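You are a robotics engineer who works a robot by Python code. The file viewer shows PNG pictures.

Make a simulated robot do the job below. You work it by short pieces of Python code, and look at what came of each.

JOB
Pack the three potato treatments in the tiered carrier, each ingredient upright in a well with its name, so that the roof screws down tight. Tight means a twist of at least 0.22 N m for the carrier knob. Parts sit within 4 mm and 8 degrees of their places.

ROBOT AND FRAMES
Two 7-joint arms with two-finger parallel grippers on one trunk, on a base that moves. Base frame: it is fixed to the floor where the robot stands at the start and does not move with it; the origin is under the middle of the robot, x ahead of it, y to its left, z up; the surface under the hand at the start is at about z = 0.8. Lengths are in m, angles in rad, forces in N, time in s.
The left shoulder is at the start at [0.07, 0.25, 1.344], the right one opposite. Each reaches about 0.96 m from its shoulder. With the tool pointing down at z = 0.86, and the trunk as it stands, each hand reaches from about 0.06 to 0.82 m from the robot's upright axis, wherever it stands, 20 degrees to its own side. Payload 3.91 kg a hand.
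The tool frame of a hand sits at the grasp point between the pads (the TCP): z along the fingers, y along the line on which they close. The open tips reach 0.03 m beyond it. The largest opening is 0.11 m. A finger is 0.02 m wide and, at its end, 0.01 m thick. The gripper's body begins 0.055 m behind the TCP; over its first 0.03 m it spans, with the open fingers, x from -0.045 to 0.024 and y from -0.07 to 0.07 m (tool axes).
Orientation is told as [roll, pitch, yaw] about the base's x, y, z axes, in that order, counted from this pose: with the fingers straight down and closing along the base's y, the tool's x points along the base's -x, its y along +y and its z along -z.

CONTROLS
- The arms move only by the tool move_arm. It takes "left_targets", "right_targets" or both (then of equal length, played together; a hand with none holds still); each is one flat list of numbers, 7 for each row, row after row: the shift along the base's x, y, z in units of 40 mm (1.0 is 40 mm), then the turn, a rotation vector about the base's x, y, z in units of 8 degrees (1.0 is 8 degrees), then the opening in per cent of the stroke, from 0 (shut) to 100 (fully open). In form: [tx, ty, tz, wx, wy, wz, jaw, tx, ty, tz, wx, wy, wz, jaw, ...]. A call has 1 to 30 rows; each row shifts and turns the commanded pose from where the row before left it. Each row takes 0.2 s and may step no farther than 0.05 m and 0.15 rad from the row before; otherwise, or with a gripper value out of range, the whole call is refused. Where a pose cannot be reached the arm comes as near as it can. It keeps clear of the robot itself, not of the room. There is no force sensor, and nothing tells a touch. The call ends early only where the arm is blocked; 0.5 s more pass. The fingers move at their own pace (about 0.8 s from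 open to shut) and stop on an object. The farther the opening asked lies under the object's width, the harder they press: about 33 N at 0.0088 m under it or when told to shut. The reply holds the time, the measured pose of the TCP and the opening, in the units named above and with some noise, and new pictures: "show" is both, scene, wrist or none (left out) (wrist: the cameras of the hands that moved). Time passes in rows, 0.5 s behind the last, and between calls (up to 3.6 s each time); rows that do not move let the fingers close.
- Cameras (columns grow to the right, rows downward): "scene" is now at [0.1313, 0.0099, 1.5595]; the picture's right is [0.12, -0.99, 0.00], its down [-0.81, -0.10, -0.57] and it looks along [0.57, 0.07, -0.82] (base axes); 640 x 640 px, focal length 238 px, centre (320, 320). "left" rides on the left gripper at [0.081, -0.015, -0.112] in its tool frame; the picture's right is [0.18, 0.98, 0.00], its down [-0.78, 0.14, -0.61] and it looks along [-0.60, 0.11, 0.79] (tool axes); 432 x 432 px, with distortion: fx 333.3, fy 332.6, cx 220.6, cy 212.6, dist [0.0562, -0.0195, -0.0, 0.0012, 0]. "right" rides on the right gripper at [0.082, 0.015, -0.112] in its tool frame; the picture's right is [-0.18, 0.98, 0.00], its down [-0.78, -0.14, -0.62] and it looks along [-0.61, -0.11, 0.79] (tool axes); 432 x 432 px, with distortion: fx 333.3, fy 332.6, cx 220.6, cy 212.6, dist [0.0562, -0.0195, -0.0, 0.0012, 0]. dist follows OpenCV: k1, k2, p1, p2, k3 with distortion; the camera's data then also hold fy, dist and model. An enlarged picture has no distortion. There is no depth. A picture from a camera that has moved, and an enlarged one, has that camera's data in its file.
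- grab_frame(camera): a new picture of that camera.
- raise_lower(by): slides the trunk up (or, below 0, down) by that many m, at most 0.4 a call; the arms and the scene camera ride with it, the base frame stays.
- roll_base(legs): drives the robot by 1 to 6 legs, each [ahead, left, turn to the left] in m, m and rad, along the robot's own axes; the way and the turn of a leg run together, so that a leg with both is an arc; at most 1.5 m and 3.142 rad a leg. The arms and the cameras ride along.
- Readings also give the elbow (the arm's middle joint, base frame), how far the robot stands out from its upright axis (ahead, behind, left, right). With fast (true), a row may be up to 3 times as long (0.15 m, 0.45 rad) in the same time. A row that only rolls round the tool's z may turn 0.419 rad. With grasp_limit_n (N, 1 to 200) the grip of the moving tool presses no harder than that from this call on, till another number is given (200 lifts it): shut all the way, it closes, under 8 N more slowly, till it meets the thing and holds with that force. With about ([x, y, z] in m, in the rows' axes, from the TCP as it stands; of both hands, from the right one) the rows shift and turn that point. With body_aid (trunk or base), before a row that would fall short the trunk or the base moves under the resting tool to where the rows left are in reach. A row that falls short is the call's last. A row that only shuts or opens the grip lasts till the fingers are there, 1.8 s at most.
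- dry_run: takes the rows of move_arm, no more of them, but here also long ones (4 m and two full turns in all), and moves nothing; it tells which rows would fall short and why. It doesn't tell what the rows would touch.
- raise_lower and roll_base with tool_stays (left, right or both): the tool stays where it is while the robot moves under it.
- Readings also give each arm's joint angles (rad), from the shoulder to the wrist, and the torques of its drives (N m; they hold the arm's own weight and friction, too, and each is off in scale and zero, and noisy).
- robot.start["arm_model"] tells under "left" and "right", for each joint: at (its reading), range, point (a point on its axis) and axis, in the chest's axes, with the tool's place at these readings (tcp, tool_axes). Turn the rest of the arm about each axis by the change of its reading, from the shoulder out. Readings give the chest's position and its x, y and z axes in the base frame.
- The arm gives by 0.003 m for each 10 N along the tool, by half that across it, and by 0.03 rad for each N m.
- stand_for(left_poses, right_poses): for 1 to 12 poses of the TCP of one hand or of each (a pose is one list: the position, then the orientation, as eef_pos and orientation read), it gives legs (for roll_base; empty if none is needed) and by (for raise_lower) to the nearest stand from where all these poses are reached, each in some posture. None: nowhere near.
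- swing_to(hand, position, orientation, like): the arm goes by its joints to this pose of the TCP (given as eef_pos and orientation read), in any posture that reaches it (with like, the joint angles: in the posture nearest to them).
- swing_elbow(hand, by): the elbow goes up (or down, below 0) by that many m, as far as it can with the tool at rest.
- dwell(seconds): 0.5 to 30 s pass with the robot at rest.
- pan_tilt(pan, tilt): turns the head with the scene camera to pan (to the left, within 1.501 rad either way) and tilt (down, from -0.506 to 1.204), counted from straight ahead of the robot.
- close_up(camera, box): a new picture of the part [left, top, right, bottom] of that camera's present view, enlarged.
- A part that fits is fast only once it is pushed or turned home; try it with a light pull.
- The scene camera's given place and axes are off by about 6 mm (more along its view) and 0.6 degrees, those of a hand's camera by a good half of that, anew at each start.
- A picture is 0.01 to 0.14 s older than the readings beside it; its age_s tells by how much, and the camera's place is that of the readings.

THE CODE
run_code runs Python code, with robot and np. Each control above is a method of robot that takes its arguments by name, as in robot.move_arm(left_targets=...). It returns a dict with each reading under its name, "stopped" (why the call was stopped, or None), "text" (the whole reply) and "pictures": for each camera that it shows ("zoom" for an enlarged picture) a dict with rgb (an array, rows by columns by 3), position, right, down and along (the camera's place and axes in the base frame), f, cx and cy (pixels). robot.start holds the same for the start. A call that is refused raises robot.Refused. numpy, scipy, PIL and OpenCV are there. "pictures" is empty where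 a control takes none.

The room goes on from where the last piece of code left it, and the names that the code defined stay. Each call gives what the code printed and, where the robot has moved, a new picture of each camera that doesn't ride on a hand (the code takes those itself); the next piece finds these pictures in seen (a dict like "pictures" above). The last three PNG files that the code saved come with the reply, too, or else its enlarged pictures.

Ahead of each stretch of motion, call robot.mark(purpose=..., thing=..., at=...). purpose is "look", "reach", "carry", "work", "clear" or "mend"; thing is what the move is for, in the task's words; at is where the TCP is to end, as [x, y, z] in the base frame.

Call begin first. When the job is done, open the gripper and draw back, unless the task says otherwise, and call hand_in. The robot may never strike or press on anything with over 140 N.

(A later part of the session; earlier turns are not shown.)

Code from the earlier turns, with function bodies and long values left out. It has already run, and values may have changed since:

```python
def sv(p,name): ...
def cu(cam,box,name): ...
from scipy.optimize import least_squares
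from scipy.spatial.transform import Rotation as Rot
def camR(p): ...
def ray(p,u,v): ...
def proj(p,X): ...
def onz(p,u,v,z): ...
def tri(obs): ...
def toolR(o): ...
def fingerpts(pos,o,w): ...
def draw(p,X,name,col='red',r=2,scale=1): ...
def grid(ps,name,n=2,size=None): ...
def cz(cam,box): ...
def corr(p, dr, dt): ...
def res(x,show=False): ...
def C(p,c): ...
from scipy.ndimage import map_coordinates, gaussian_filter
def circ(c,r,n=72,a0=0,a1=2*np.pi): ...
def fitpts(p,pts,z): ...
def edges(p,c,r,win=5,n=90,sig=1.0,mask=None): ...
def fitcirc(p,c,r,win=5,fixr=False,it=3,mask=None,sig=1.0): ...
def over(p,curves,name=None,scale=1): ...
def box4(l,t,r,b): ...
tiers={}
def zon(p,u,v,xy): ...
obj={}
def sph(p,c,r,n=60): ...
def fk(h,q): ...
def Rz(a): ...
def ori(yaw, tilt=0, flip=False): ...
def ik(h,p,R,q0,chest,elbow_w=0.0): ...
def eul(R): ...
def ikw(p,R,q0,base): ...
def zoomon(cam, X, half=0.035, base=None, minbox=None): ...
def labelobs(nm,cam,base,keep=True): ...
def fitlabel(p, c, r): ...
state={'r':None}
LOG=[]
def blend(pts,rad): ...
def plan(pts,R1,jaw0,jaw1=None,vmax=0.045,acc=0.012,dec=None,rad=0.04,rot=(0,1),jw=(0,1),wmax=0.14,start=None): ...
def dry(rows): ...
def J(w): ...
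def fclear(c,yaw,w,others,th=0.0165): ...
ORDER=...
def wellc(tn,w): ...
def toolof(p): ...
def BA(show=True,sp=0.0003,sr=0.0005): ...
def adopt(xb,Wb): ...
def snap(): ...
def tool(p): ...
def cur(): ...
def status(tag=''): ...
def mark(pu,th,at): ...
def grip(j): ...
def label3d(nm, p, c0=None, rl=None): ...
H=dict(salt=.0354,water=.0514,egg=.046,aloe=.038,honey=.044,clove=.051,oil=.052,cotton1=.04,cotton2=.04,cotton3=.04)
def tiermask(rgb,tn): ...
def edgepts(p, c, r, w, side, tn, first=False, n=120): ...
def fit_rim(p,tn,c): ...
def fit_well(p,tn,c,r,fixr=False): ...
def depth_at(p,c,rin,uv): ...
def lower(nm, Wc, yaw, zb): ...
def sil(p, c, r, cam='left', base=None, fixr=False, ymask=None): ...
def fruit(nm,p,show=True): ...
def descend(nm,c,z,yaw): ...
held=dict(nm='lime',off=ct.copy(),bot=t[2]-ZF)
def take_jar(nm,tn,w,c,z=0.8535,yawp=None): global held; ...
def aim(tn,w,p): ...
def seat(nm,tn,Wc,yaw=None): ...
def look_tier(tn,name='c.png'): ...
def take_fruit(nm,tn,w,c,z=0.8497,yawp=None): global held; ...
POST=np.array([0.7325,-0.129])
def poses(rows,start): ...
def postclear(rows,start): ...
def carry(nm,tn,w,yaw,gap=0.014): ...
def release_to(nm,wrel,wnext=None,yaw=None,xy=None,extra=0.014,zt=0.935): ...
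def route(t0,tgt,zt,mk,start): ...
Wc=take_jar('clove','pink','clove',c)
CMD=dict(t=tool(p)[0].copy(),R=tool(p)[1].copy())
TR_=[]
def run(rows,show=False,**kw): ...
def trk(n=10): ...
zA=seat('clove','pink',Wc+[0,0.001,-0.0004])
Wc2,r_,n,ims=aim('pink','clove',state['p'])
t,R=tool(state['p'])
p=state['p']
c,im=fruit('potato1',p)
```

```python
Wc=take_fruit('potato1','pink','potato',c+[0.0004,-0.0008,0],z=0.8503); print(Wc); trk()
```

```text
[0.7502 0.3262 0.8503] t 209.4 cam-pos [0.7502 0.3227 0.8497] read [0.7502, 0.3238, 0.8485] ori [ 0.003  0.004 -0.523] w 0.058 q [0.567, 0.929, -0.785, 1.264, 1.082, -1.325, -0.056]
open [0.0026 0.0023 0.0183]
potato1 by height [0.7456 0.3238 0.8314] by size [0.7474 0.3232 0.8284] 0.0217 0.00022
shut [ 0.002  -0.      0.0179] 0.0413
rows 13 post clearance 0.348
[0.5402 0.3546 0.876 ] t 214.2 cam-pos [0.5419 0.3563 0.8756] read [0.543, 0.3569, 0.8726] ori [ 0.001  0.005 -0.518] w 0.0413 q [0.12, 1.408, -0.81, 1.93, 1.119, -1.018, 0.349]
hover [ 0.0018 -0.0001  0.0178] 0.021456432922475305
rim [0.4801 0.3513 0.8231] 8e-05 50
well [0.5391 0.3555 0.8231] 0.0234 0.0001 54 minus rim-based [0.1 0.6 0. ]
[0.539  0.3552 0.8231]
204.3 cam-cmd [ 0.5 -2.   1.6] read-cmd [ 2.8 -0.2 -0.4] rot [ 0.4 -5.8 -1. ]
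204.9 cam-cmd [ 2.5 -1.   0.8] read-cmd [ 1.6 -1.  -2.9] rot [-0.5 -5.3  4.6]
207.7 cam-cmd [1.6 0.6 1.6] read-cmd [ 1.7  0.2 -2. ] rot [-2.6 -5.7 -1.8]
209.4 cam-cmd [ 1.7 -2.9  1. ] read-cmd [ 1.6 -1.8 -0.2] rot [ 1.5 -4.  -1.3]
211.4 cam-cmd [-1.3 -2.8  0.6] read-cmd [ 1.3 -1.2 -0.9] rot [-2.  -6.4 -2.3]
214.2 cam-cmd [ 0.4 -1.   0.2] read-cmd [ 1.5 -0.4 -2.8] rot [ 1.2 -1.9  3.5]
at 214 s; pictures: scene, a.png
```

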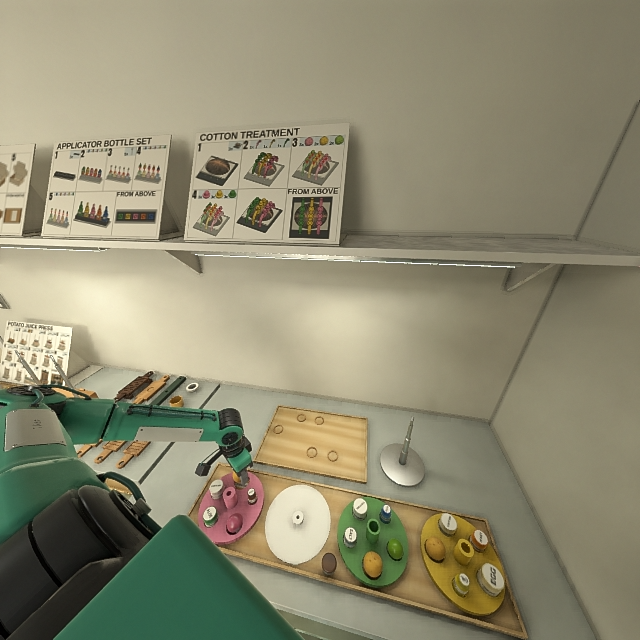

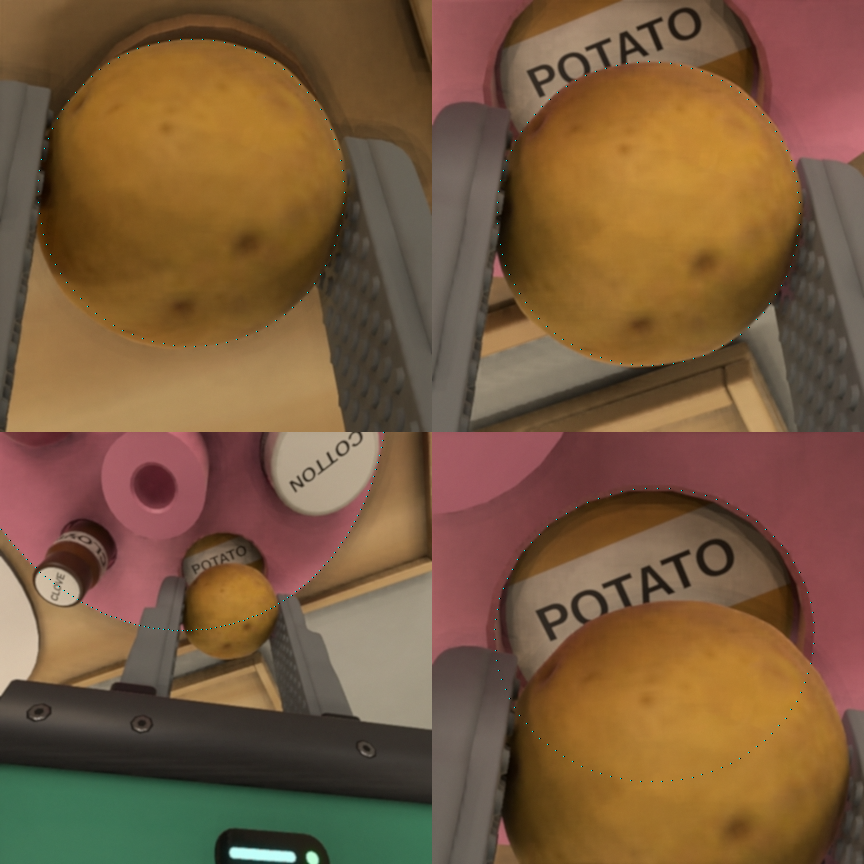

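```python
zA=seat('potato1','pink',Wc+[0.0003,0.0004,0.0003]); sv(zA,'a.png')
print(state['r']['text'])
for tn in tiers: print(tn,tiers[tn]['c'],{w:round(np.degrees(a),1) for w,a in tiers[tn]['ang'].items()})
S6=robot.grab_frame(camera='scene')['pictures']['scene']
pP=zoomon('scene',[0.7325,-0.129,0.92],0.13,S6); sv(pP,'b.png')
```

```text
[0.541  0.3546 0.853 ] t 215.5 cam-pos [0.5411 0.3542 0.8515] read [0.5421, 0.354, 0.8518] ori [ 0.006  0.001 -0.527] w 0.0413 q [0.112, 1.363, -0.824, 1.894, 1.072, -1.004, 0.346]
time: 215.5
left_eef_pos: [0.5421, 0.354, 0.8518]
left_orientation: [0.006, 0.001, -0.527]
left_gripper_width: 0.0413
left_joint angles: [0.112, 1.363, -0.824, 1.894, 1.072, -1.004, 0.346]
left_joint torques: [7.15, 11.5, 4.22, 3.27, -0.06, 0.0, -0.08]
left_elbow: [0.3298, 0.5747, 1.2486]
right_eef_pos: [0.2575, -0.3533, 0.9308]
right_orientation: [-0.003, -0.088, -0.298]
right_gripper_width: 0.1099
right_joint angles: [-0.368, 0.211, -0.028, 2.421, 0.188, -1.944, 0.188]
right_joint torques: [0.06, 2.48, 1.5, 5.98, -0.23, 0.01, -0.01]
right_elbow: [-0.0982, -0.31, 0.9749]
left joints allow a turn about the tool's z of: [3.316, -4.189]
trunk travel left (down, up): [-0.779, 0.161]
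robot x, y, heading: [0.0462, -0.0085, -0.3]
stands out: [0.423, 0.29, 0.716, 0.395]
chest position: [0.0525, -0.0065, 1.3443]
chest axes: [[0.956, -0.2934, -0.0012], [0.2934, 0.956, -0.001], [0.0015, 0.0006, 1.0]]
head pan, tilt: [0.548, 0.45]
green [ 0.505  -0.0455  0.8225] {'cotton': np.float64(39.5), 'water': np.float64(-32.5), 'salt': np.float64(111.5), 'lime': np.float64(-104.5), 'potato': np.float64(-176.5)}
yellow [ 0.5183 -0.2573  0.8222] {'cotton': np.float64(21.4), 'honey': np.float64(-50.6), 'potato': np.float64(93.4), 'egg': np.float64(-122.6), 'oil': np.float64(165.4)}
pink [0.4796 0.352  0.8222] {'potato': np.float64(3.4), 'cotton': np.float64(75.4), 'clove': np.float64(-68.6), 'aloe': np.float64(147.4), 'onion': np.float64(-140.6)}
at 216 s; pictures: scene, a.png, b.png
```

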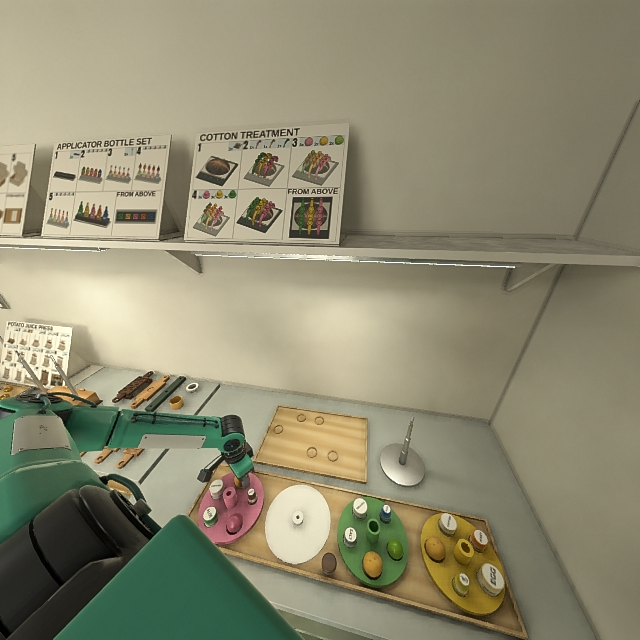

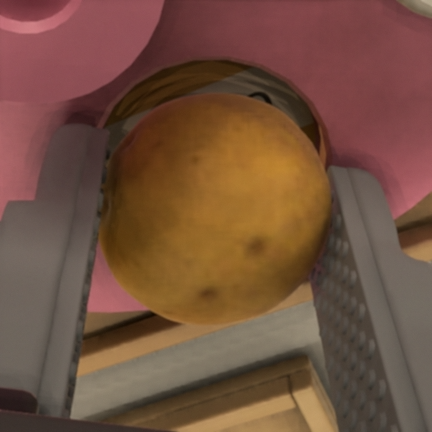

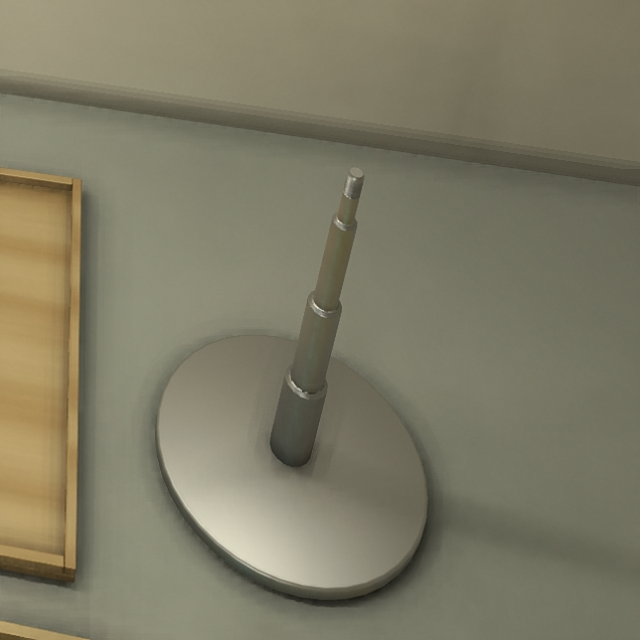

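```python
TILT=54; GZ=0.017; HG=0.8565
def boxpts(x0,x1,y0,y1,z0_,z1,n=9):
    g=np.stack(np.meshgrid(np.linspace(x0,x1,n),np.linspace(y0,y1,2*n),np.linspace(z0_,z1,2*n)),-1).reshape(-1,3); return g
def handpts(w):
    P={}
    P['tips']=np.vstack([boxpts(-.01,.01,s*w/2,s*(w/2+.011),0,.029) for s in (1,-1)])
    P['fing']=np.vstack([boxpts(-.011,.011,s*w/2,s*(w/2+.017),-.056,0) for s in (1,-1)])
    P['body']=boxpts(-.046,.025,-.075,.075,-.13,-.055)
    P['cam']=boxpts(.055,.115,-.04,.01,-.145,-.095)
    P['wrist']=boxpts(-.055,.055,-.055,.055,-.25,-.13)
    return P
def hubpose(c,yaw,zg=HG):
    R=ori(yaw,TILT,True); return np.r_[c[:2],zg]-GZ*R[:,2],R
CONT={tn:[(nm,w) for nm,t_,w in ORDER if t_==tn] for tn in tiers}
def dist_items(X,tn):
    out={}
    for nm,w in CONT[tn]:
        c=wellc(tn,w); r_=obj[nm]['r']; rr=np.hypot(*(X[:,:2]-c[:2]).T)
        d=np.hypot(np.maximum(rr-r_,0),np.maximum(X[:,2]-0.8125-H[nm],0)) if nm in H else np.hypot(rr,X[:,2]-0.8125-r_)-r_
        out[nm]=d.min()
    k=min(out,key=out.get); return k,round(out[k]*1000,1)
qn=np.array(state['r']['left_joint angles']); base=(0.0462,-0.0085,-0.3,0)
for tn,ys in (('green',(-32.5,-45,-104.5,-90)),('yellow',(-50.6,-60)),('pink',(-68.6,-60,-80))):
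    for y in ys:
        t,R=hubpose(tiers[tn]['c'],y); P={k:t+v@R.T for k,v in handpts(0.047).items()}
        q,e1,e2,el=ikw(t,R,np.array([0.4,0.7,-1.0,1.8,0.3,-0.6,-2.3]),base)
        print(tn,y,{k:dist_items(v,tn) for k,v in P.items() if k in('tips','fing','body')},'q',q.round(2),round(e1,4),el.round(2))
t,R=hubpose([0,0],0); P={k:t+v@R.T for k,v in handpts(0.047).items()}
print({k:(round(np.hypot(v[:,0],v[:,1]).min(),3),round(v[:,2].min(),3)) for k,v in P.items()})
for y in (-30,-40,-50,-65):
    for zg in (0.857,1.10):
        t,R=hubpose(POST,y,zg); q,e1,e2,el=ikw(t,R,np.array([0.6,0.5,-1.0,1.5,0.3,-0.6,-2.4]),base); print('post',y,zg,q.round(2),round(e1,4),el.round(2))
```

```text
green -32.5 {'tips': ('cotton2', np.float64(4.0)), 'fing': ('potato2', np.float64(13.0)), 'body': ('potato2', np.float64(24.6))} q [ 0.02  0.59 -0.96  2.03 -0.42 -0.93 -2.11] 0.0 [0.27 0.4  1.  ]
green -45 {'tips': ('cotton2', np.float64(5.7)), 'fing': ('potato2', np.float64(8.2)), 'body': ('salt', np.float64(20.5))} q [ 0.07  0.68 -0.97  2.03 -0.24 -0.74 -2.26] 0.0 [0.29 0.43 1.03]
green -104.5 {'tips': ('potato2', np.float64(4.8)), 'fing': ('cotton2', np.float64(9.5)), 'body': ('cotton2', np.float64(21.3))} q [ 1.22  0.77 -2.18  1.76 -0.09  0.22 -2.16] 0.0 [0.53 0.38 1.23]
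green -90 {'tips': ('potato2', np.float64(3.5)), 'fing': ('cotton2', np.float64(5.1)), 'body': ('salt', np.float64(19.9))} q [ 1.03  0.86 -1.97  1.86  0.22 -0.03 -2.45] 0.0 [0.5  0.42 1.2 ]
yellow -50.6 {'tips': ('egg', np.float64(0.8)), 'fing': ('oil', np.float64(3.0)), 'body': ('oil', np.float64(18.4))} q [ 0.38  0.24 -1.16  1.67 -0.17 -0.84 -2.35] 0.0 [0.36 0.24 0.98]
yellow -60 {'tips': ('egg', np.float64(0.3)), 'fing': ('oil', np.float64(0.3)), 'body': ('potato3', np.float64(20.8))} q [ 0.45  0.31 -1.22  1.67  0.01 -0.73 -2.48] 0.0 [0.39 0.25 1.  ]
pink -68.6 {'tips': ('potato1', np.float64(4.8)), 'fing': ('cotton1', np.float64(9.2)), 'body': ('cotton1', np.float64(20.8))} q [ 0.08  1.56 -1.3   1.74  0.5   0.6  -2.87] 0.0 [0.31 0.59 1.32]
pink -60 {'tips': ('onion', np.float64(6.2)), 'fing': ('cotton1', np.float64(5.8)), 'body': ('aloe', np.float64(19.2))} q [-1.13  1.51 -0.09  1.79  0.68  0.54 -2.98] 0.0022 [0.29 0.59 1.32]
pink -80 {'tips': ('potato1', np.float64(3.4)), 'fing': ('aloe', np.float64(7.5)), 'body': ('cotton1', np.float64(15.6))} q [ 0.11  1.54 -1.26  1.67  0.14  0.69 -2.64] 0.0 [0.31 0.59 1.32]
{'tips': (np.float64(0.024), np.float64(0.841)), 'fing': (np.float64(0.025), np.float64(0.858)), 'body': (np.float64(0.044), np.float64(0.862)), 'cam': (np.float64(0.023), np.float64(0.967)), 'wrist': (np.float64(0.087), np.float64(0.898))}
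post -30 0.857 [ 0.5   0.37 -0.95  1.47 -0.07 -0.77 -2.25] 0.0 [0.41 0.28 1.02]
post -30 1.1 [ 0.81  0.49 -0.94  1.87  0.29 -1.25 -2.32] 0.0 [0.5  0.3  1.11]
post -40 0.857 [ 0.55  0.45 -1.02  1.46  0.13 -0.63 -2.41] 0.0 [0.43 0.3  1.04]
post -40 1.1 [ 0.85  0.57 -0.98  1.86  0.46 -1.09 -2.45] 0.0 [0.5  0.32 1.13]
post -50 0.857 [ 0.66  0.52 -1.17  1.43  0.37 -0.47 -2.57] 0.0 [0.46 0.32 1.07]
post -50 1.1 [ 0.9   0.63 -1.02  1.83  0.66 -0.94 -2.63] 0.0 [0.51 0.34 1.15]
post -65 0.857 [ 1.06  0.57 -1.78  1.34  0.58 -0.11 -2.45] 0.0 [0.54 0.31 1.18]
post -65 1.1 [ 1.05  0.72 -1.19  1.75  1.07 -0.72 -2.98] 0.0 [0.52 0.37 1.2 ]
at 216 s; pictures: none, as the robot has not moved
```

```python
def cmdpose(n=8):
    # commanded pose, with its offset to the cameras' frame averaged over the last stops
    E=TR_[-n:]; dt=np.mean([(e['cam']+e['read']+[-0.001,-0.0003,0.0016])/2-e['cmd'] for e in E],0)
    dr=np.mean([(Rot.from_matrix(e['R']@e['cR'].T).as_rotvec()+Rot.from_matrix(e['rR']@e['cR'].T).as_rotvec())/2 for e in E],0)
    return CMD['t']+dt,Rot.from_rotvec(dr).as_matrix()@CMD['R']
def plan2(pts,Rf,jaw0,jaw1=None,vmax=0.045,acc=0.012,dec=None,rad=0.04,rot=(0,1),jw=0,wmax=0.14,start=None):
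    p0,R0=start; P=blend([p0]+list(pts),rad); s=np.r_[0,np.cumsum(np.linalg.norm(np.diff(P,axis=0),axis=1))]; Ls=s[-1]
    dec=dec or acc; jaw1=jaw0 if jaw1 is None else jaw1; e0=Rot.from_matrix(R0@Rf(0).T).as_rotvec()
    sm=lambda u,a:(lambda t:t*t*(3-2*t)*0.35+0.65*t)(np.clip((u-a[0])/max(a[1]-a[0],1e-9),0,1))
    for n in range(1,200):
        k=np.arange(n); v=np.minimum(np.minimum((k+.7)*acc,(n-k-.3)*dec),vmax)
        if v.sum()<Ls: continue
        u=np.cumsum(v)/v.sum(); fr=sm(u,rot); Rs=[R0]+[Rot.from_rotvec(e0*(1-f)).as_matrix()@Rf(f) for f in fr]
        w=np.array([Rot.from_matrix(b@a.T).as_rotvec() for a,b in zip(Rs,Rs[1:])])
        if np.linalg.norm(w,axis=1).max()<=wmax: break
    Q=np.c_[[np.interp(u*Ls,s,P[:,i]) for i in range(3)]].T
    return np.c_[np.diff(np.vstack([p0,Q]),axis=0)/0.04,w/np.radians(8),jaw0+(jaw1-jaw0)*(u>=jw)]
def merge(rows,k=2):
    out=[]
    for i in range(0,len(rows),k):
        g=rows[i:i+k]; R=np.eye(3)
        for r_ in g: R=Rot.from_rotvec(r_[3:6]*np.radians(8)).as_matrix()@R
        out.append(np.r_[g[:,:3].sum(0),Rot.from_matrix(R).as_rotvec()/np.radians(8),g[-1,6]])
    return np.array(out)
def dry(rows):
    if len(rows)>30: rows=merge(rows,int(np.ceil(len(rows)/30)))
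    return robot.dry_run(left_targets=[float(v) for v in np.ravel(rows)])['text']
HP={k:v[::7] for k,v in handpts(0.05).items()}
def sweep(rows,start):
    X=np.vstack(list(HP.values())); zs=[];pc=[]
    for t,R in poses(rows,start):
        P=t+X@R.T; zs.append(P[:,2].min()); m=P[:,2]<1.04; pc.append(np.hypot(*(P[m,:2]-POST).T).min() if m.any() else 1)
    return np.array(zs)[2::3].round(3),round(min(pc),3)
st_=cmdpose(); print(st_[0],eul(st_[1]))
YG=-36; tg,Rg=hubpose(tiers['green']['c'],YG); pre=tg+[0,0,0.042]
Rf=lambda f:ori(-30+(YG+30)*f,TILT*f)@Rz(np.pi*f)
rows=plan2([np.r_[st_[0][:2],0.975],np.r_[pre[:2],0.975],pre],Rf,J(0.051),J(0.045),rad=[0.06,0.05],rot=(0.06,0.97),jw=0.4,wmax=0.148,acc=0.012,dec=0.008,start=st_)
print(len(rows),sweep(rows,st_)); print(dry(rows))
q=qn.copy()
for i,(t,R) in enumerate(poses(rows,st_)[2::3]):
    q,e1,e2,el=ikw(t,R,q,base)
    if i%3==0 or i==len(rows)-1: print(i,t.round(3),q.round(2),round(e1,4),el.round(2))
```

```text
[0.5414 0.3543 0.8532] [ 0.0012 -0.0016 -0.5264]
34 (array([0.828, 0.836, 0.849, 0.867, 0.884, 0.902, 0.918, 0.931, 0.938, 0.94 , 0.939, 0.938, 0.936, 0.935, 0.934, 0.933, 0.933, 0.932, 0.931, 0.931,
       0.931, 0.932, 0.933, 0.934, 0.936, 0.938, 0.939, 0.934, 0.922, 0.91 , 0.9  , 0.891, 0.886, 0.883]), np.float64(0.22))
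every row is in reach
0 [0.541 0.354 0.857] [ 0.11  1.37 -0.82  1.88  1.1  -1.    0.33] 0.0 [0.33 0.57 1.25]
3 [0.541 0.354 0.896] [ 0.12  1.46 -0.8   1.97  1.15 -1.    0.3 ] 0.0 [0.32 0.58 1.29]
6 [0.541 0.347 0.949] [ 0.13  1.6  -0.79  2.09  1.19 -0.91  0.07] 0.0 [0.32 0.59 1.34]
9 [0.535 0.302 0.975] [ 0.15  1.59 -0.77  2.21  1.08 -0.9  -0.12] 0.0 [0.32 0.59 1.34]
12 [0.528 0.248 0.975] [ 0.16  1.49 -0.77  2.29  0.87 -0.94 -0.34] 0.0 [0.33 0.58 1.3 ]
15 [0.522 0.194 0.975] [ 0.19  1.36 -0.82  2.35  0.65 -1.   -0.61] 0.0 [0.33 0.57 1.25]
18 [0.515 0.139 0.975] [ 0.25  1.22 -0.9   2.39  0.43 -1.06 -0.91] 0.0 [0.34 0.55 1.2 ]
21 [0.509 0.085 0.975] [ 0.32  1.08 -1.03  2.39  0.22 -1.11 -1.22] 0.0 [0.36 0.52 1.16]
24 [0.502 0.031 0.975] [ 0.39  0.95 -1.16  2.37  0.03 -1.17 -1.51] 0.0 [0.38 0.48 1.12]
27 [ 0.496 -0.021  0.966] [ 0.45  0.81 -1.29  2.3  -0.14 -1.19 -1.75] 0.0 [0.4  0.43 1.09]
30 [ 0.494 -0.037  0.925] [ 0.45  0.77 -1.38  2.18 -0.31 -1.11 -1.85] 0.0 [0.39 0.42 1.08]
33 [ 0.494 -0.037  0.908] [ 0.43  0.76 -1.39  2.14 -0.34 -1.08 -1.83] 0.0 [0.39 0.42 1.07]
at 216 s; pictures: scene
```

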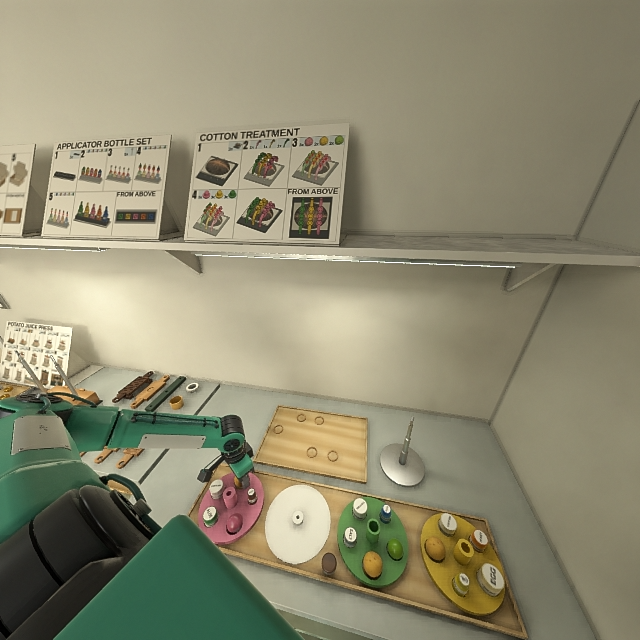

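```python
def plan3(pts,Rf,jaw0,jaw1=None,vmax=0.045,acc=0.012,dec=None,rad=0.04,lead=0,tail=0,jw=0,wmax=0.145,start=None,nmin=1):
    # the turn runs by time: it waits 'lead' rows and ends 'tail' rows early
    p0,R0=start; P=blend([p0]+list(pts),rad); s=np.r_[0,np.cumsum(np.linalg.norm(np.diff(P,axis=0),axis=1))]; Ls=s[-1]
    dec=dec or acc; jaw1=jaw0 if jaw1 is None else jaw1; e0=Rot.from_matrix(R0@Rf(0).T).as_rotvec()
    for n in range(max(nmin,lead+tail+1),200):
        k=np.arange(n); v=np.minimum(np.minimum((k+.7)*acc,(n-k-.3)*dec),vmax)
        if v.sum()<Ls: continue
        u=np.cumsum(v)/v.sum(); g=np.clip(np.minimum(k-lead+1,n-tail-k)/2.2,0,1); fr=np.cumsum(g)/g.sum()
        Rs=[R0]+[Rot.from_rotvec(e0*(1-f)).as_matrix()@Rf(f) for f in fr]
        w=np.array([Rot.from_matrix(b@a.T).as_rotvec() for a,b in zip(Rs,Rs[1:])])
        if np.linalg.norm(w,axis=1).max()<=wmax: break
    Q=np.c_[[np.interp(u*Ls,s,P[:,i]) for i in range(3)]].T
    return np.c_[np.diff(np.vstack([p0,Q]),axis=0)/0.04,w/np.radians(8),jaw0+(jaw1-jaw0)*(u>=jw)]
rows=plan3([np.r_[st_[0][:2],0.975],np.r_[pre[:2],0.975],pre],Rf,J(0.051),J(0.045),rad=[0.06,0.05],lead=4,tail=1,jw=0.4,wmax=0.148,acc=0.016,dec=0.010,start=st_)
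print(len(rows),sweep(rows,st_)); d=dry(rows); print(d); assert 'every' in d and len(rows)<=30
mark('clear','potato',np.r_[st_[0][:2],0.90]); run(grip(J(0.051)))
mark('reach','green tier',tg); run(rows); status(pre); print(state['r']['left_elbow']); trk(3); p=state['p']
zc=C(cz('left',[0,0,432,432]),'l'); over(zc,[circ(tiers['green']['c'],0.09,200),circ(np.r_[tiers['green']['c'][:2],0.8705],0.0165,50)],'a.png',2)
look_tier('pink')
```

```text
30 (array([0.829, 0.841, 0.861, 0.881, 0.901, 0.92 , 0.934, 0.941, 0.942, 0.94 , 0.938, 0.937, 0.936, 0.934, 0.933, 0.933, 0.932, 0.931, 0.931, 0.931,
       0.931, 0.932, 0.934, 0.933, 0.927, 0.913, 0.901, 0.892, 0.887, 0.883]), np.float64(0.22))
every row is in reach
[ 0.4939 -0.0374  0.9085] t 222.6 cam-pos [ 0.4944 -0.0373  0.9085] read [0.4957, -0.0363, 0.9073] ori [0.006 0.94  2.516] w 0.0452 q [0.515, 0.763, -1.484, 2.152, -0.349, -1.11, -1.763]
[0.4111, 0.4185, 1.0838]
215.5 cam-cmd [ 0.5 -1.4 -1.3] read-cmd [ 1.5 -1.6 -1. ] rot [ 7.3 -4.1  0.3]
216.1 cam-cmd [ 2.1 -1.7 -0.7] read-cmd [ 1.5  0.2 -1.3] rot [-2.6 -7.7  0.1]
222.6 cam-cmd [ 1.3 -1.2  0.4] read-cmd [ 2.6 -0.2 -0.8] rot [-2.   7.4 -4. ]
at 223 s; pictures: scene, a.png, c.png
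```

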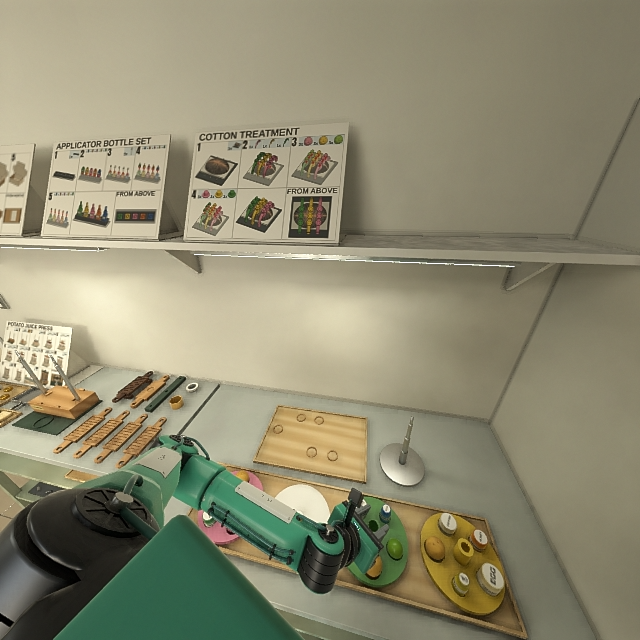

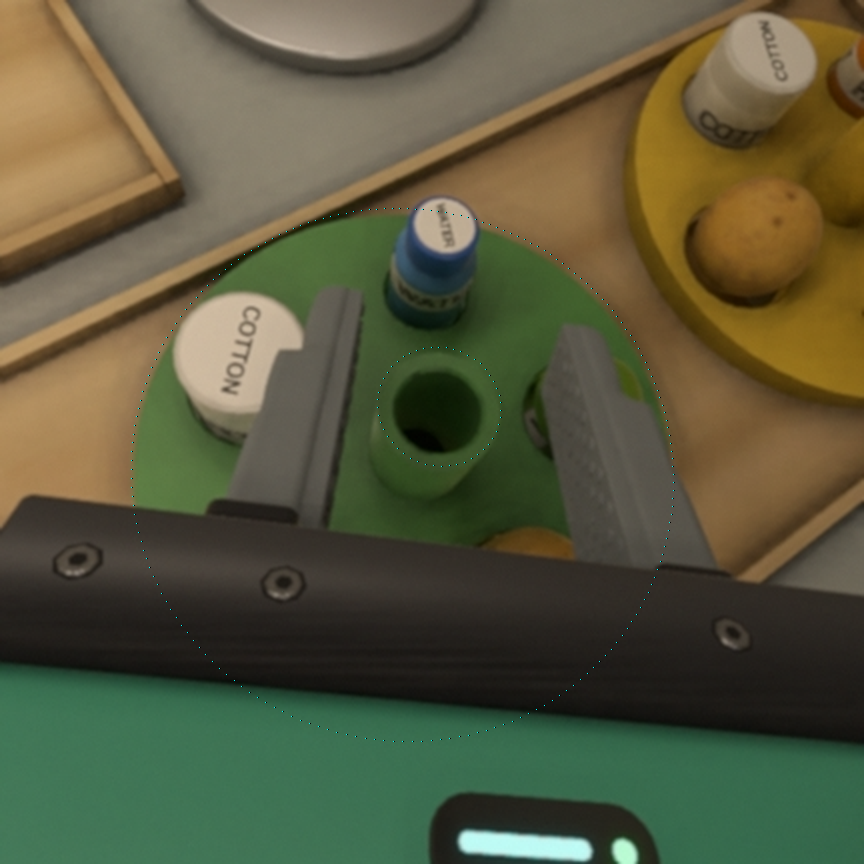

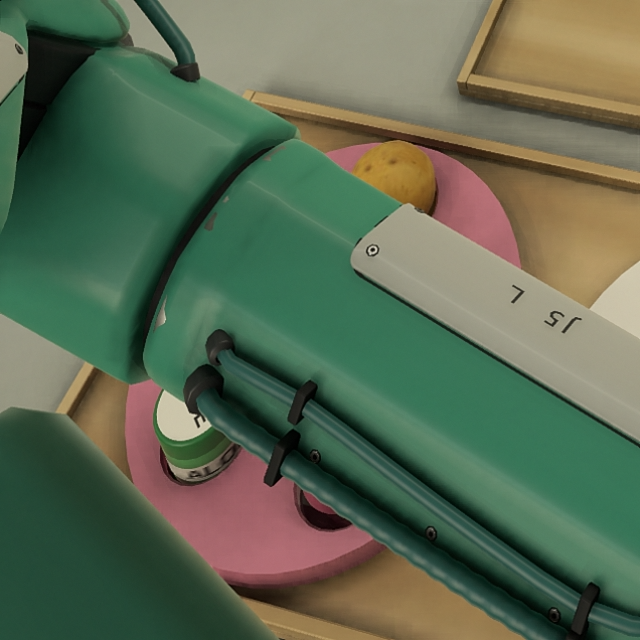

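```python
def edge_circle(zc,c,r,w0=0.003,sign=0,arc=None,fixr=False):
    # horizontal circle at c's height; sign +1: brighter outside, -1: darker outside, 0: any
    c=np.array(c,float); im=gaussian_filter(np.log(zc['rgb'].astype(float).mean(-1)+6),1.0); N=im.shape[0]
    for w in (w0,w0/2.5,0.0006):
        t=np.linspace(-w,w,41); P=[]
        for ai in np.linspace(0,2*np.pi,90,endpoint=False):
            if arc is not None and not arc(ai): continue
            X=c+np.outer(r+t,[np.cos(ai),np.sin(ai),0]); U=proj(zc,X)-.5
            if U.min()<0 or U.max()>N-1: continue
            g=gaussian_filter(np.gradient(map_coordinates(im,[U[:,1],U[:,0]],order=1)),1); g=np.abs(g) if sign==0 else g*sign; j=np.argmax(g)
            if 0<j<40: P.append(X[j,:2])
        P=np.array(P); s=least_squares(lambda s:np.r_[np.linalg.norm(P-s[:2],axis=1)-(r if fixr else s[2]),(s[2]-r)*0.3],[c[0],c[1],r],loss='cauchy',f_scale=0.00012,x_scale=.001); c[:2]=s.x[:2]; r=s.x[2]
    return c,r,float(np.median(np.abs(s.fun))),int((np.abs(s.fun)<0.0002).sum())
def hubfit(p,c,rb,ro=0.0165):
    zc=C(zoomon('left',c,0.026,p),'l')
    cb,r1,e1,n1=edge_circle(zc,c,rb,0.003,1); co,r2,e2,n2=edge_circle(zc,cb,ro,0.0015,0)
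    print('bore',cb,round(r1,5),round(e1,5),n1,'| outer',co,round(r2,5),round(e2,5),n2)
    return cb,r1,co,r2,zc
cb,r1,co,r2,zc=hubfit(p,np.r_[tiers['green']['c'][:2],0.8705],0.0118)
over(zc,[circ(cb,r1,60),circ(co,r2,60)],'a.png',2)
print(fit_rim(p,'green',tiers['green']['c'])[:3])
print(label3d('water',p,np.r_[wellc('green','water')[:2],0.8645])[:3])
```

```text
bore [ 0.5037 -0.0442  0.8705] 0.01144 3e-05 90 | outer [ 0.5039 -0.0445  0.8705] 0.01636 3e-05 82
(array([ 0.5047, -0.0452,  0.8197]), 0.00017417321558810955, 79)
(array([ 0.5542, -0.0765,  0.8642]), array([ 0.0064, -0.0038,  0.0838]), 1.0680136462645762e-06)
at 223 s; pictures: a.png
```

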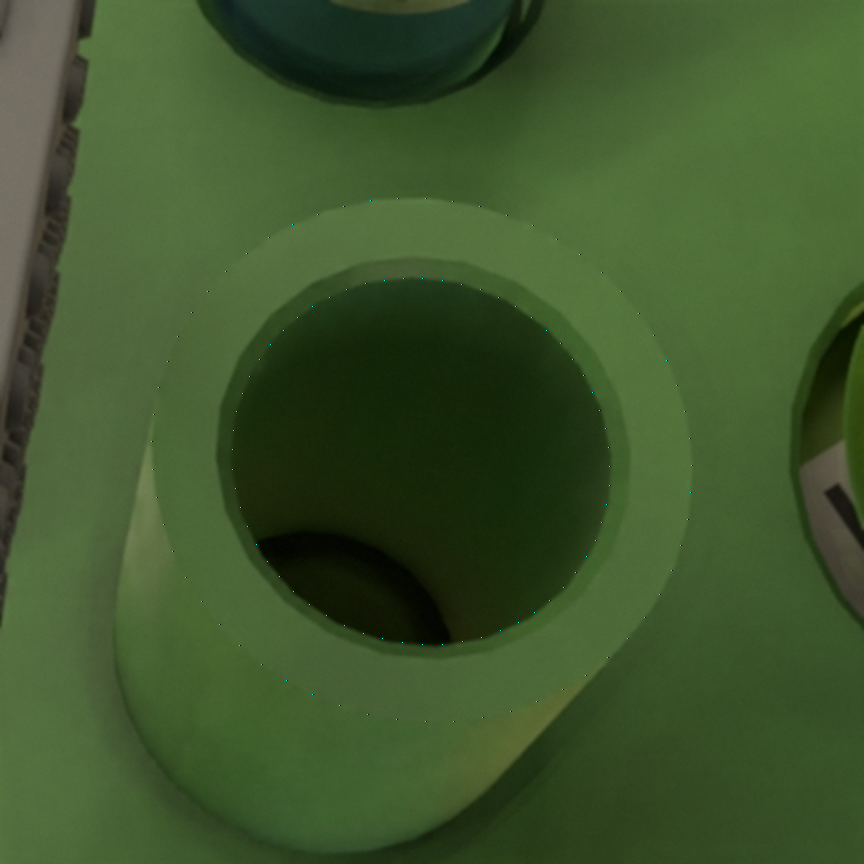

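```python
def goto(pts,R,jaw,**kw):
    st_=cmdpose(); rows=plan3(pts,lambda f:R,jaw,start=st_,**kw); run(rows); return rows
def hub3d(p,c0,rb,ro=0.0165):
    cb,r1,co,r2,zc=hubfit(p,c0,rb,ro); O=zc['position']; c=O+(co-O)*ro/r2; t,R=tool(p)
    return c,R.T@(c-t),over(zc,[circ(cb,r1,60),circ(co,r2,60)])
tiers['green']['c']=np.array([0.5047,-0.0451,0.822])
tg,Rg=hubpose(tiers['green']['c'],YG,0.856)
goto([tg],Rg,J(0.045),vmax=0.012,acc=0.007,dec=0.005); status(tg); trk(1); p=state['p']
c,ct,im=hub3d(p,np.r_[tiers['green']['c'][:2],0.87],0.0115); print(c,ct,'wanted',Rg.T@(np.r_[tiers['green']['c'][:2],0.87]-tg))
grid([p,im],'a.png')
```

```text
[ 0.4936 -0.037   0.866 ] t 224.0 cam-pos [ 0.4934 -0.0387  0.8663] read [0.4959, -0.0381, 0.8643] ori [0.009 0.942 2.521] w 0.0452 q [0.473, 0.733, -1.494, 2.04, -0.422, -1.038, -1.709]
224.0 cam-cmd [ 0.7 -2.9  0.6] read-cmd [ 3.2 -2.3 -1.5] rot [-3.6  0.8  0.2]
bore [ 0.5025 -0.0449  0.87  ] 0.0115 3e-05 91 | outer [ 0.5027 -0.0452  0.87  ] 0.01651 3e-05 91
[ 0.5027 -0.0452  0.8701] [ 0.0097 -0.0002  0.007 ] wanted [0.0113 0.     0.0088]
at 224 s; pictures: scene, a.png
```

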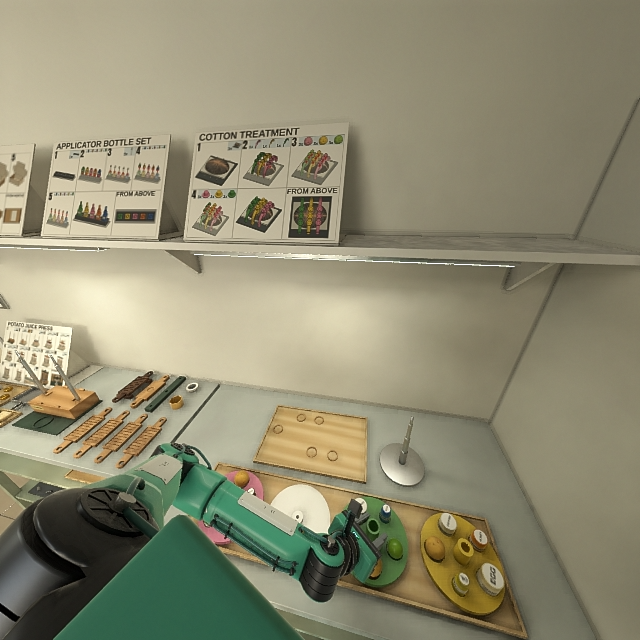

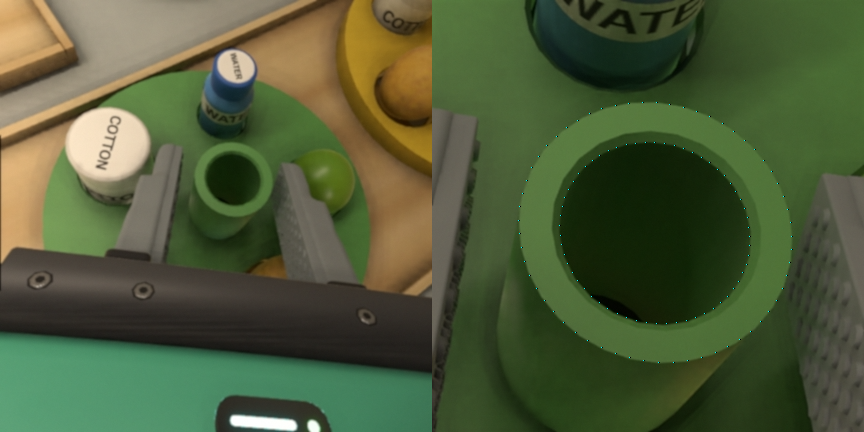

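```python
run(grip(0),grasp_limit_n=30); status(); p=state['p']
c,ct,im=hub3d(p,c,0.0115); print(c,ct)
Rnow=Rot.from_matrix([TR_[-1]['R'],TR_[-1]['rR']]).mean().as_matrix()
held=dict(nm='green tier',top=ct.copy(),up=Rnow.T@[0,0,1.]); print(held, Rg.T@[0,0,1.])
def inhand(p,tn,rb,jarsl):
    # hub top and lid labels in the tool frame: shows any slip or sag of the tier in the grip
    t,R=tool(p); c,ct,im=hub3d(p,t+R@held['top'],rb); out={'hub':ct}
    for nm,v in jarsl.items():
        out[nm]=label3d(nm,p,t+R@v)[1]
    return out,im
t,R=tool(p); JL={nm:R.T@(np.r_[wellc('green',w)[:2]+(c-tiers['green']['c'])[:2],0.8125+H[nm]]-t) for nm,w in (('water','water'),('cotton2','cotton'))}
ref,im=inhand(p,'green',0.0115,JL); print(ref); JL={k:ref[k] for k in JL}
grid([p,im],'a.png'); print(state['r']['left_joint torques'])
```

```text
t 224.6 cam-pos [ 0.4942 -0.0374  0.8673] read [0.4963, -0.0378, 0.8646] ori [0.01  0.933 2.524] w 0.0319 q [0.475, 0.735, -1.494, 2.042, -0.412, -1.038, -1.712]
bore [ 0.5037 -0.0444  0.8701] 0.01154 3e-05 91 | outer [ 0.5039 -0.0447  0.8701] 0.01658 3e-05 86
[ 0.5038 -0.0445  0.8707] [0.0098 0.0001 0.0075]
{'nm': 'green tier', 'top': array([0.0098, 0.0001, 0.0075]), 'up': array([ 0.8043,  0.0055, -0.5942])} [ 0.809   0.     -0.5878]
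bore [ 0.5036 -0.0442  0.8707] 0.01149 3e-05 91 | outer [ 0.5038 -0.0445  0.8707] 0.0165 3e-05 86
{'hub': array([0.0098, 0.0001, 0.0076]), 'water': array([ 0.0408, -0.0038,  0.0582]), 'cotton2': array([ 0.0074, -0.0561,  0.0266])}
[10.68, 2.92, 3.6, 8.28, -0.74, 0.16, 0.01]
at 225 s; pictures: scene, a.png
```

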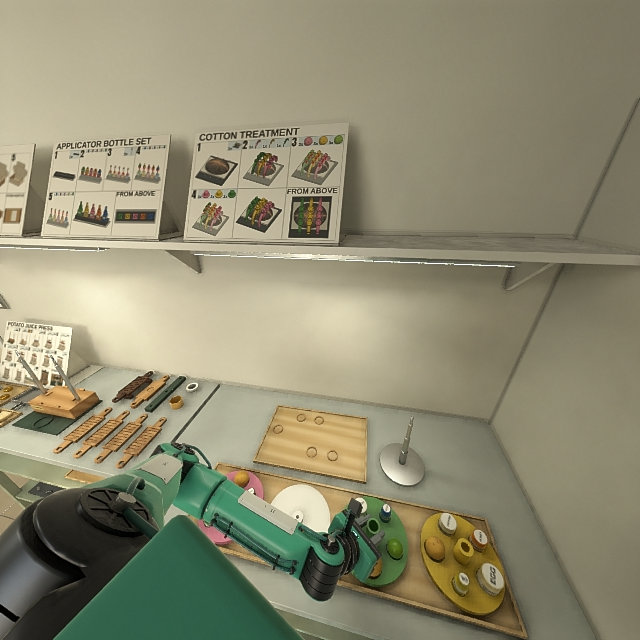

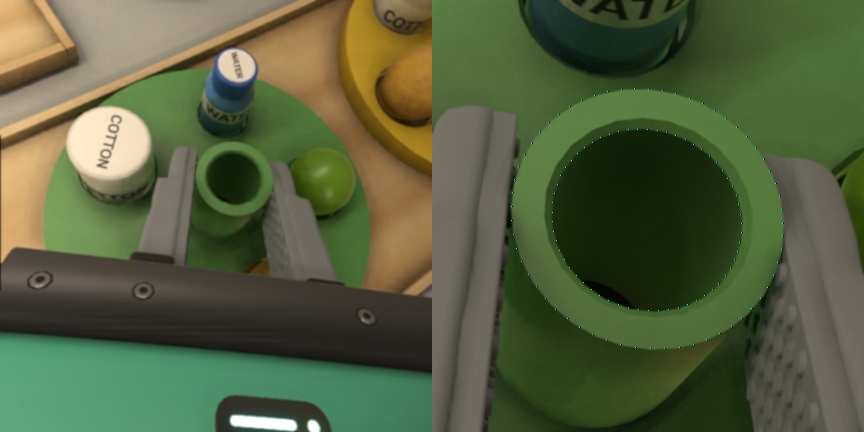

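```python
def Rlevel(yaw):
    # hand orientation that keeps the held part's axis upright
    R=ori(yaw,TILT,True); u=R@held['up']; ax=np.cross(u,[0,0,1.]); return Rot.from_rotvec(ax).as_matrix()@R
def tcp_for(xy,ztop,R): return np.r_[xy[:2],ztop]-R@held['top']
mark('carry','green tier',tcp_for(POST,0.874,Rg))
st_=cmdpose(); run(plan3([st_[0]+[0,0,0.03]],lambda f:st_[1],0,vmax=0.012,acc=0.004,dec=0.006,start=st_)); status(); trk(1); p=state['p']
now,im=inhand(p,'green',0.0115,JL); print({k:((now[k]-ref[k])*1000).round(2) for k in ref}); print(state['r']['left_joint torques'])
grid([p,im],'a.png')
```

```text
t 226.0 cam-pos [ 0.4953 -0.038   0.8956] read [0.4958, -0.0371, 0.8955] ori [0.014 0.935 2.524] w 0.0319 q [0.503, 0.754, -1.482, 2.121, -0.358, -1.086, -1.752]
226.0 cam-cmd [ 2.6 -2.2 -0.1] read-cmd [ 3.1 -1.3 -0.3] rot [-1.5  8.4 -0.5]
bore [ 0.5046 -0.0447  0.8991] 0.0115 3e-05 91 | outer [ 0.5049 -0.045   0.8991] 0.01651 3e-05 84
{'hub': array([ 0.05, -0.09, -0.09]), 'water': array([-0.  ,  0.03, -0.1 ]), 'cotton2': array([-0.12,  0.1 ,  0.28])}
[12.81, 3.83, 3.72, 9.23, -1.0, 0.23, -0.08]
at 226 s; pictures: scene, a.png
```

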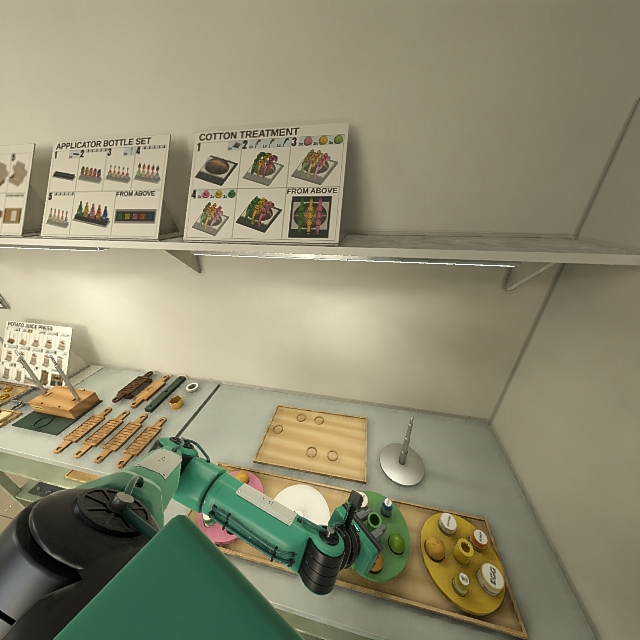

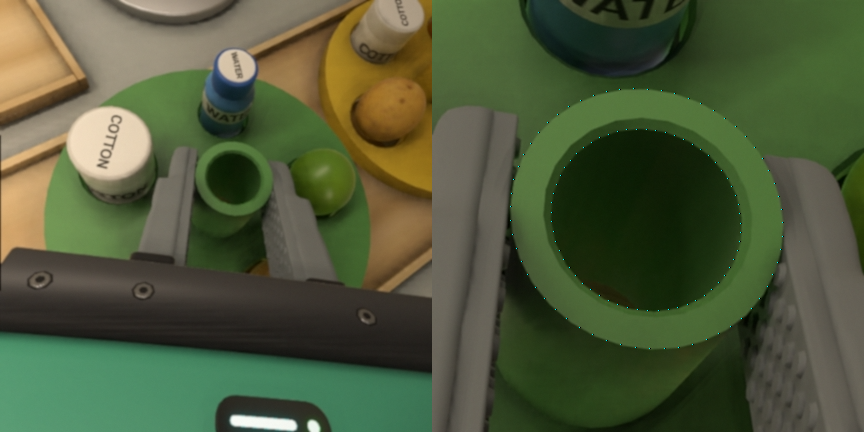

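```python
u=held['up'].copy(); u[1]=0; held['up']=u/np.linalg.norm(u)
RG=Rlevel(YG); st_=cmdpose(); d_=POST-tiers['green']['c'][:2]; d_/=np.linalg.norm(d_)
view=tcp_for(POST-0.14*d_,1.108,RG)
rows=plan3([np.r_[st_[0][:2]+0.01*d_,1.06],view],lambda f:RG,0,vmax=0.03,acc=0.006,dec=0.006,rad=0.09,start=st_); print(len(rows),dry(rows))
run(rows); status(view); trk(1); p=state['p']; print(state['r']['left_elbow'])
now,im=inhand(p,'green',0.0115,JL); print({k:((now[k]-ref[k])*1000).round(2) for k in ref})
zt_=zoomon('left',np.r_[POST,1.025],0.03,p); ztc=C(zt_,'l')
grid([p,over(ztc,[circ(np.r_[POST,1.031],0.0035,20)])],'a.png')
S_=robot.grab_frame(camera='scene')['pictures']['scene']; sv(zoomon('scene',np.r_[POST-0.05*d_,1.0],0.18,S_),'b.png')
```

```text
14 every row is in reach
[ 0.5916 -0.0735  1.1046] t 229.1 cam-pos [ 0.5923 -0.0753  1.1056] read [0.594, -0.0742, 1.1028] ori [0.018 0.934 2.529] w 0.0319 q [0.906, 0.735, -1.251, 2.272, 0.276, -1.302, -2.016]
229.1 cam-cmd [ 1.8 -3.4  1.3] read-cmd [ 3.5 -2.3 -1.5] rot [-8.7  7.2  0.9]
[0.5046, 0.3807, 1.1586]
bore [ 0.6017 -0.082   1.109 ] 0.0115 3e-05 82 | outer [ 0.6019 -0.0823  1.109 ] 0.01652 3e-05 87
Traceback (most recent call last):
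  File "code78", line 10, in inhand
    out[nm]=label3d(nm,p,t+R@v)[1]
            ~~~~~~~^^^^^^^^^^^^
  File "code36", line 10, in label3d
    c2,r2,e,n=fitlabel(zc,c,r_); c2,r2,e,n=fitlabel(zc,c2,r2); c2,r2,e,n=fitlabel(zc,c2,r2)
              ~~~~~~~~^^^^^^^^^
  File "code24", line 28, in fitlabel
    P=np.array(P); s=least_squares(lambda s:np.r_[np.linalg.norm(P-s[:2],axis=1)-s[2],(s[2]-r)*2],[c[0],c[1],r],loss='cauchy',f_scale=0.0002,x_scale=.001); c[:2]=s.x[:2]
                     ~~~~~~~~~~~~~^^^^^^^^^^^^^^^^^^^^^^^^^^^^^^^^^^^^^^^^^^^^^^^^^^^^^^^^^^^^^^^^^^^^^^^^^^^^^^^^^^^^^^^^^^^^^^^^^^^^^^^^^^^^^^^^^^^^^^^^
  File "code24", line 28, in <lambda>
    P=np.array(P); s=least_squares(lambda s:np.r_[np.linalg.norm(P-s[:2],axis=1)-s[2],(s[2]-r)*2],[c[0],c[1],r],loss='cauchy',f_scale=0.0002,x_scale=.001); c[:2]=s.x[:2]
                                                                 ~^~~~~~
ValueError: operands could not be broadcast together with shapes (0,) (2,)
at 229 s; pictures: scene, 610_zoom.png, 611_zoom.png, 612_zoom.png
```

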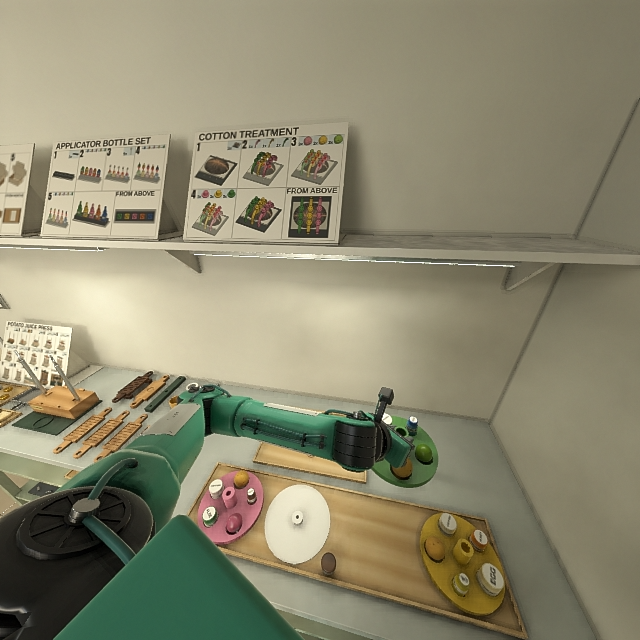

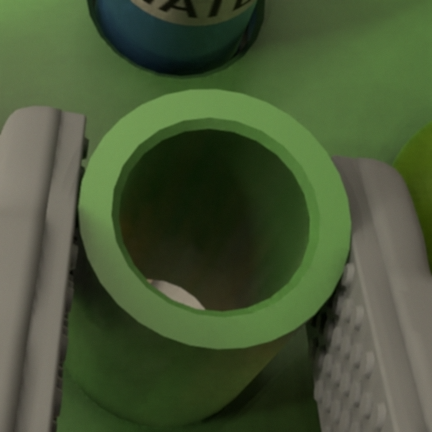

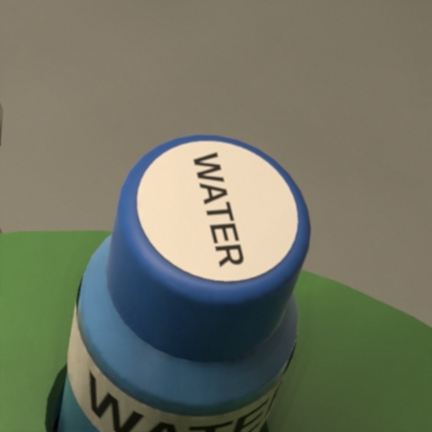

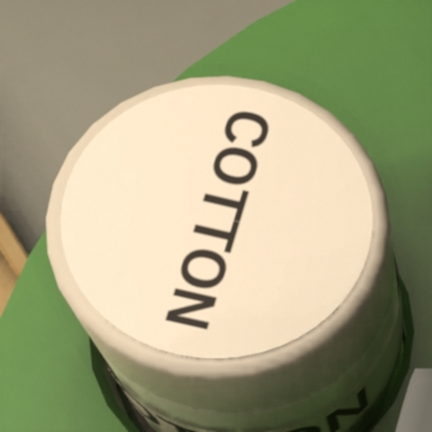

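```python
JL.pop('cotton2',None)
now,im=inhand(p,'green',0.0115,JL); print({k:((now[k]-ref[k])*1000).round(2) for k in now})
zt_=zoomon('left',np.r_[POST,1.025],0.03,p); ztc=C(zt_,'l')
over(ztc,[circ(np.r_[POST,1.031],0.0035,20)],'b.png',2); sv(p,'a.png')
```

```text
bore [ 0.6017 -0.082   1.109 ] 0.0115 3e-05 82 | outer [ 0.6019 -0.0823  1.109 ] 0.01652 3e-05 87
{'hub': array([ 0.1 , -0.1 , -0.16]), 'water': array([0.27, 0.09, 0.27])}
at 229 s; pictures: b.png, a.png
```

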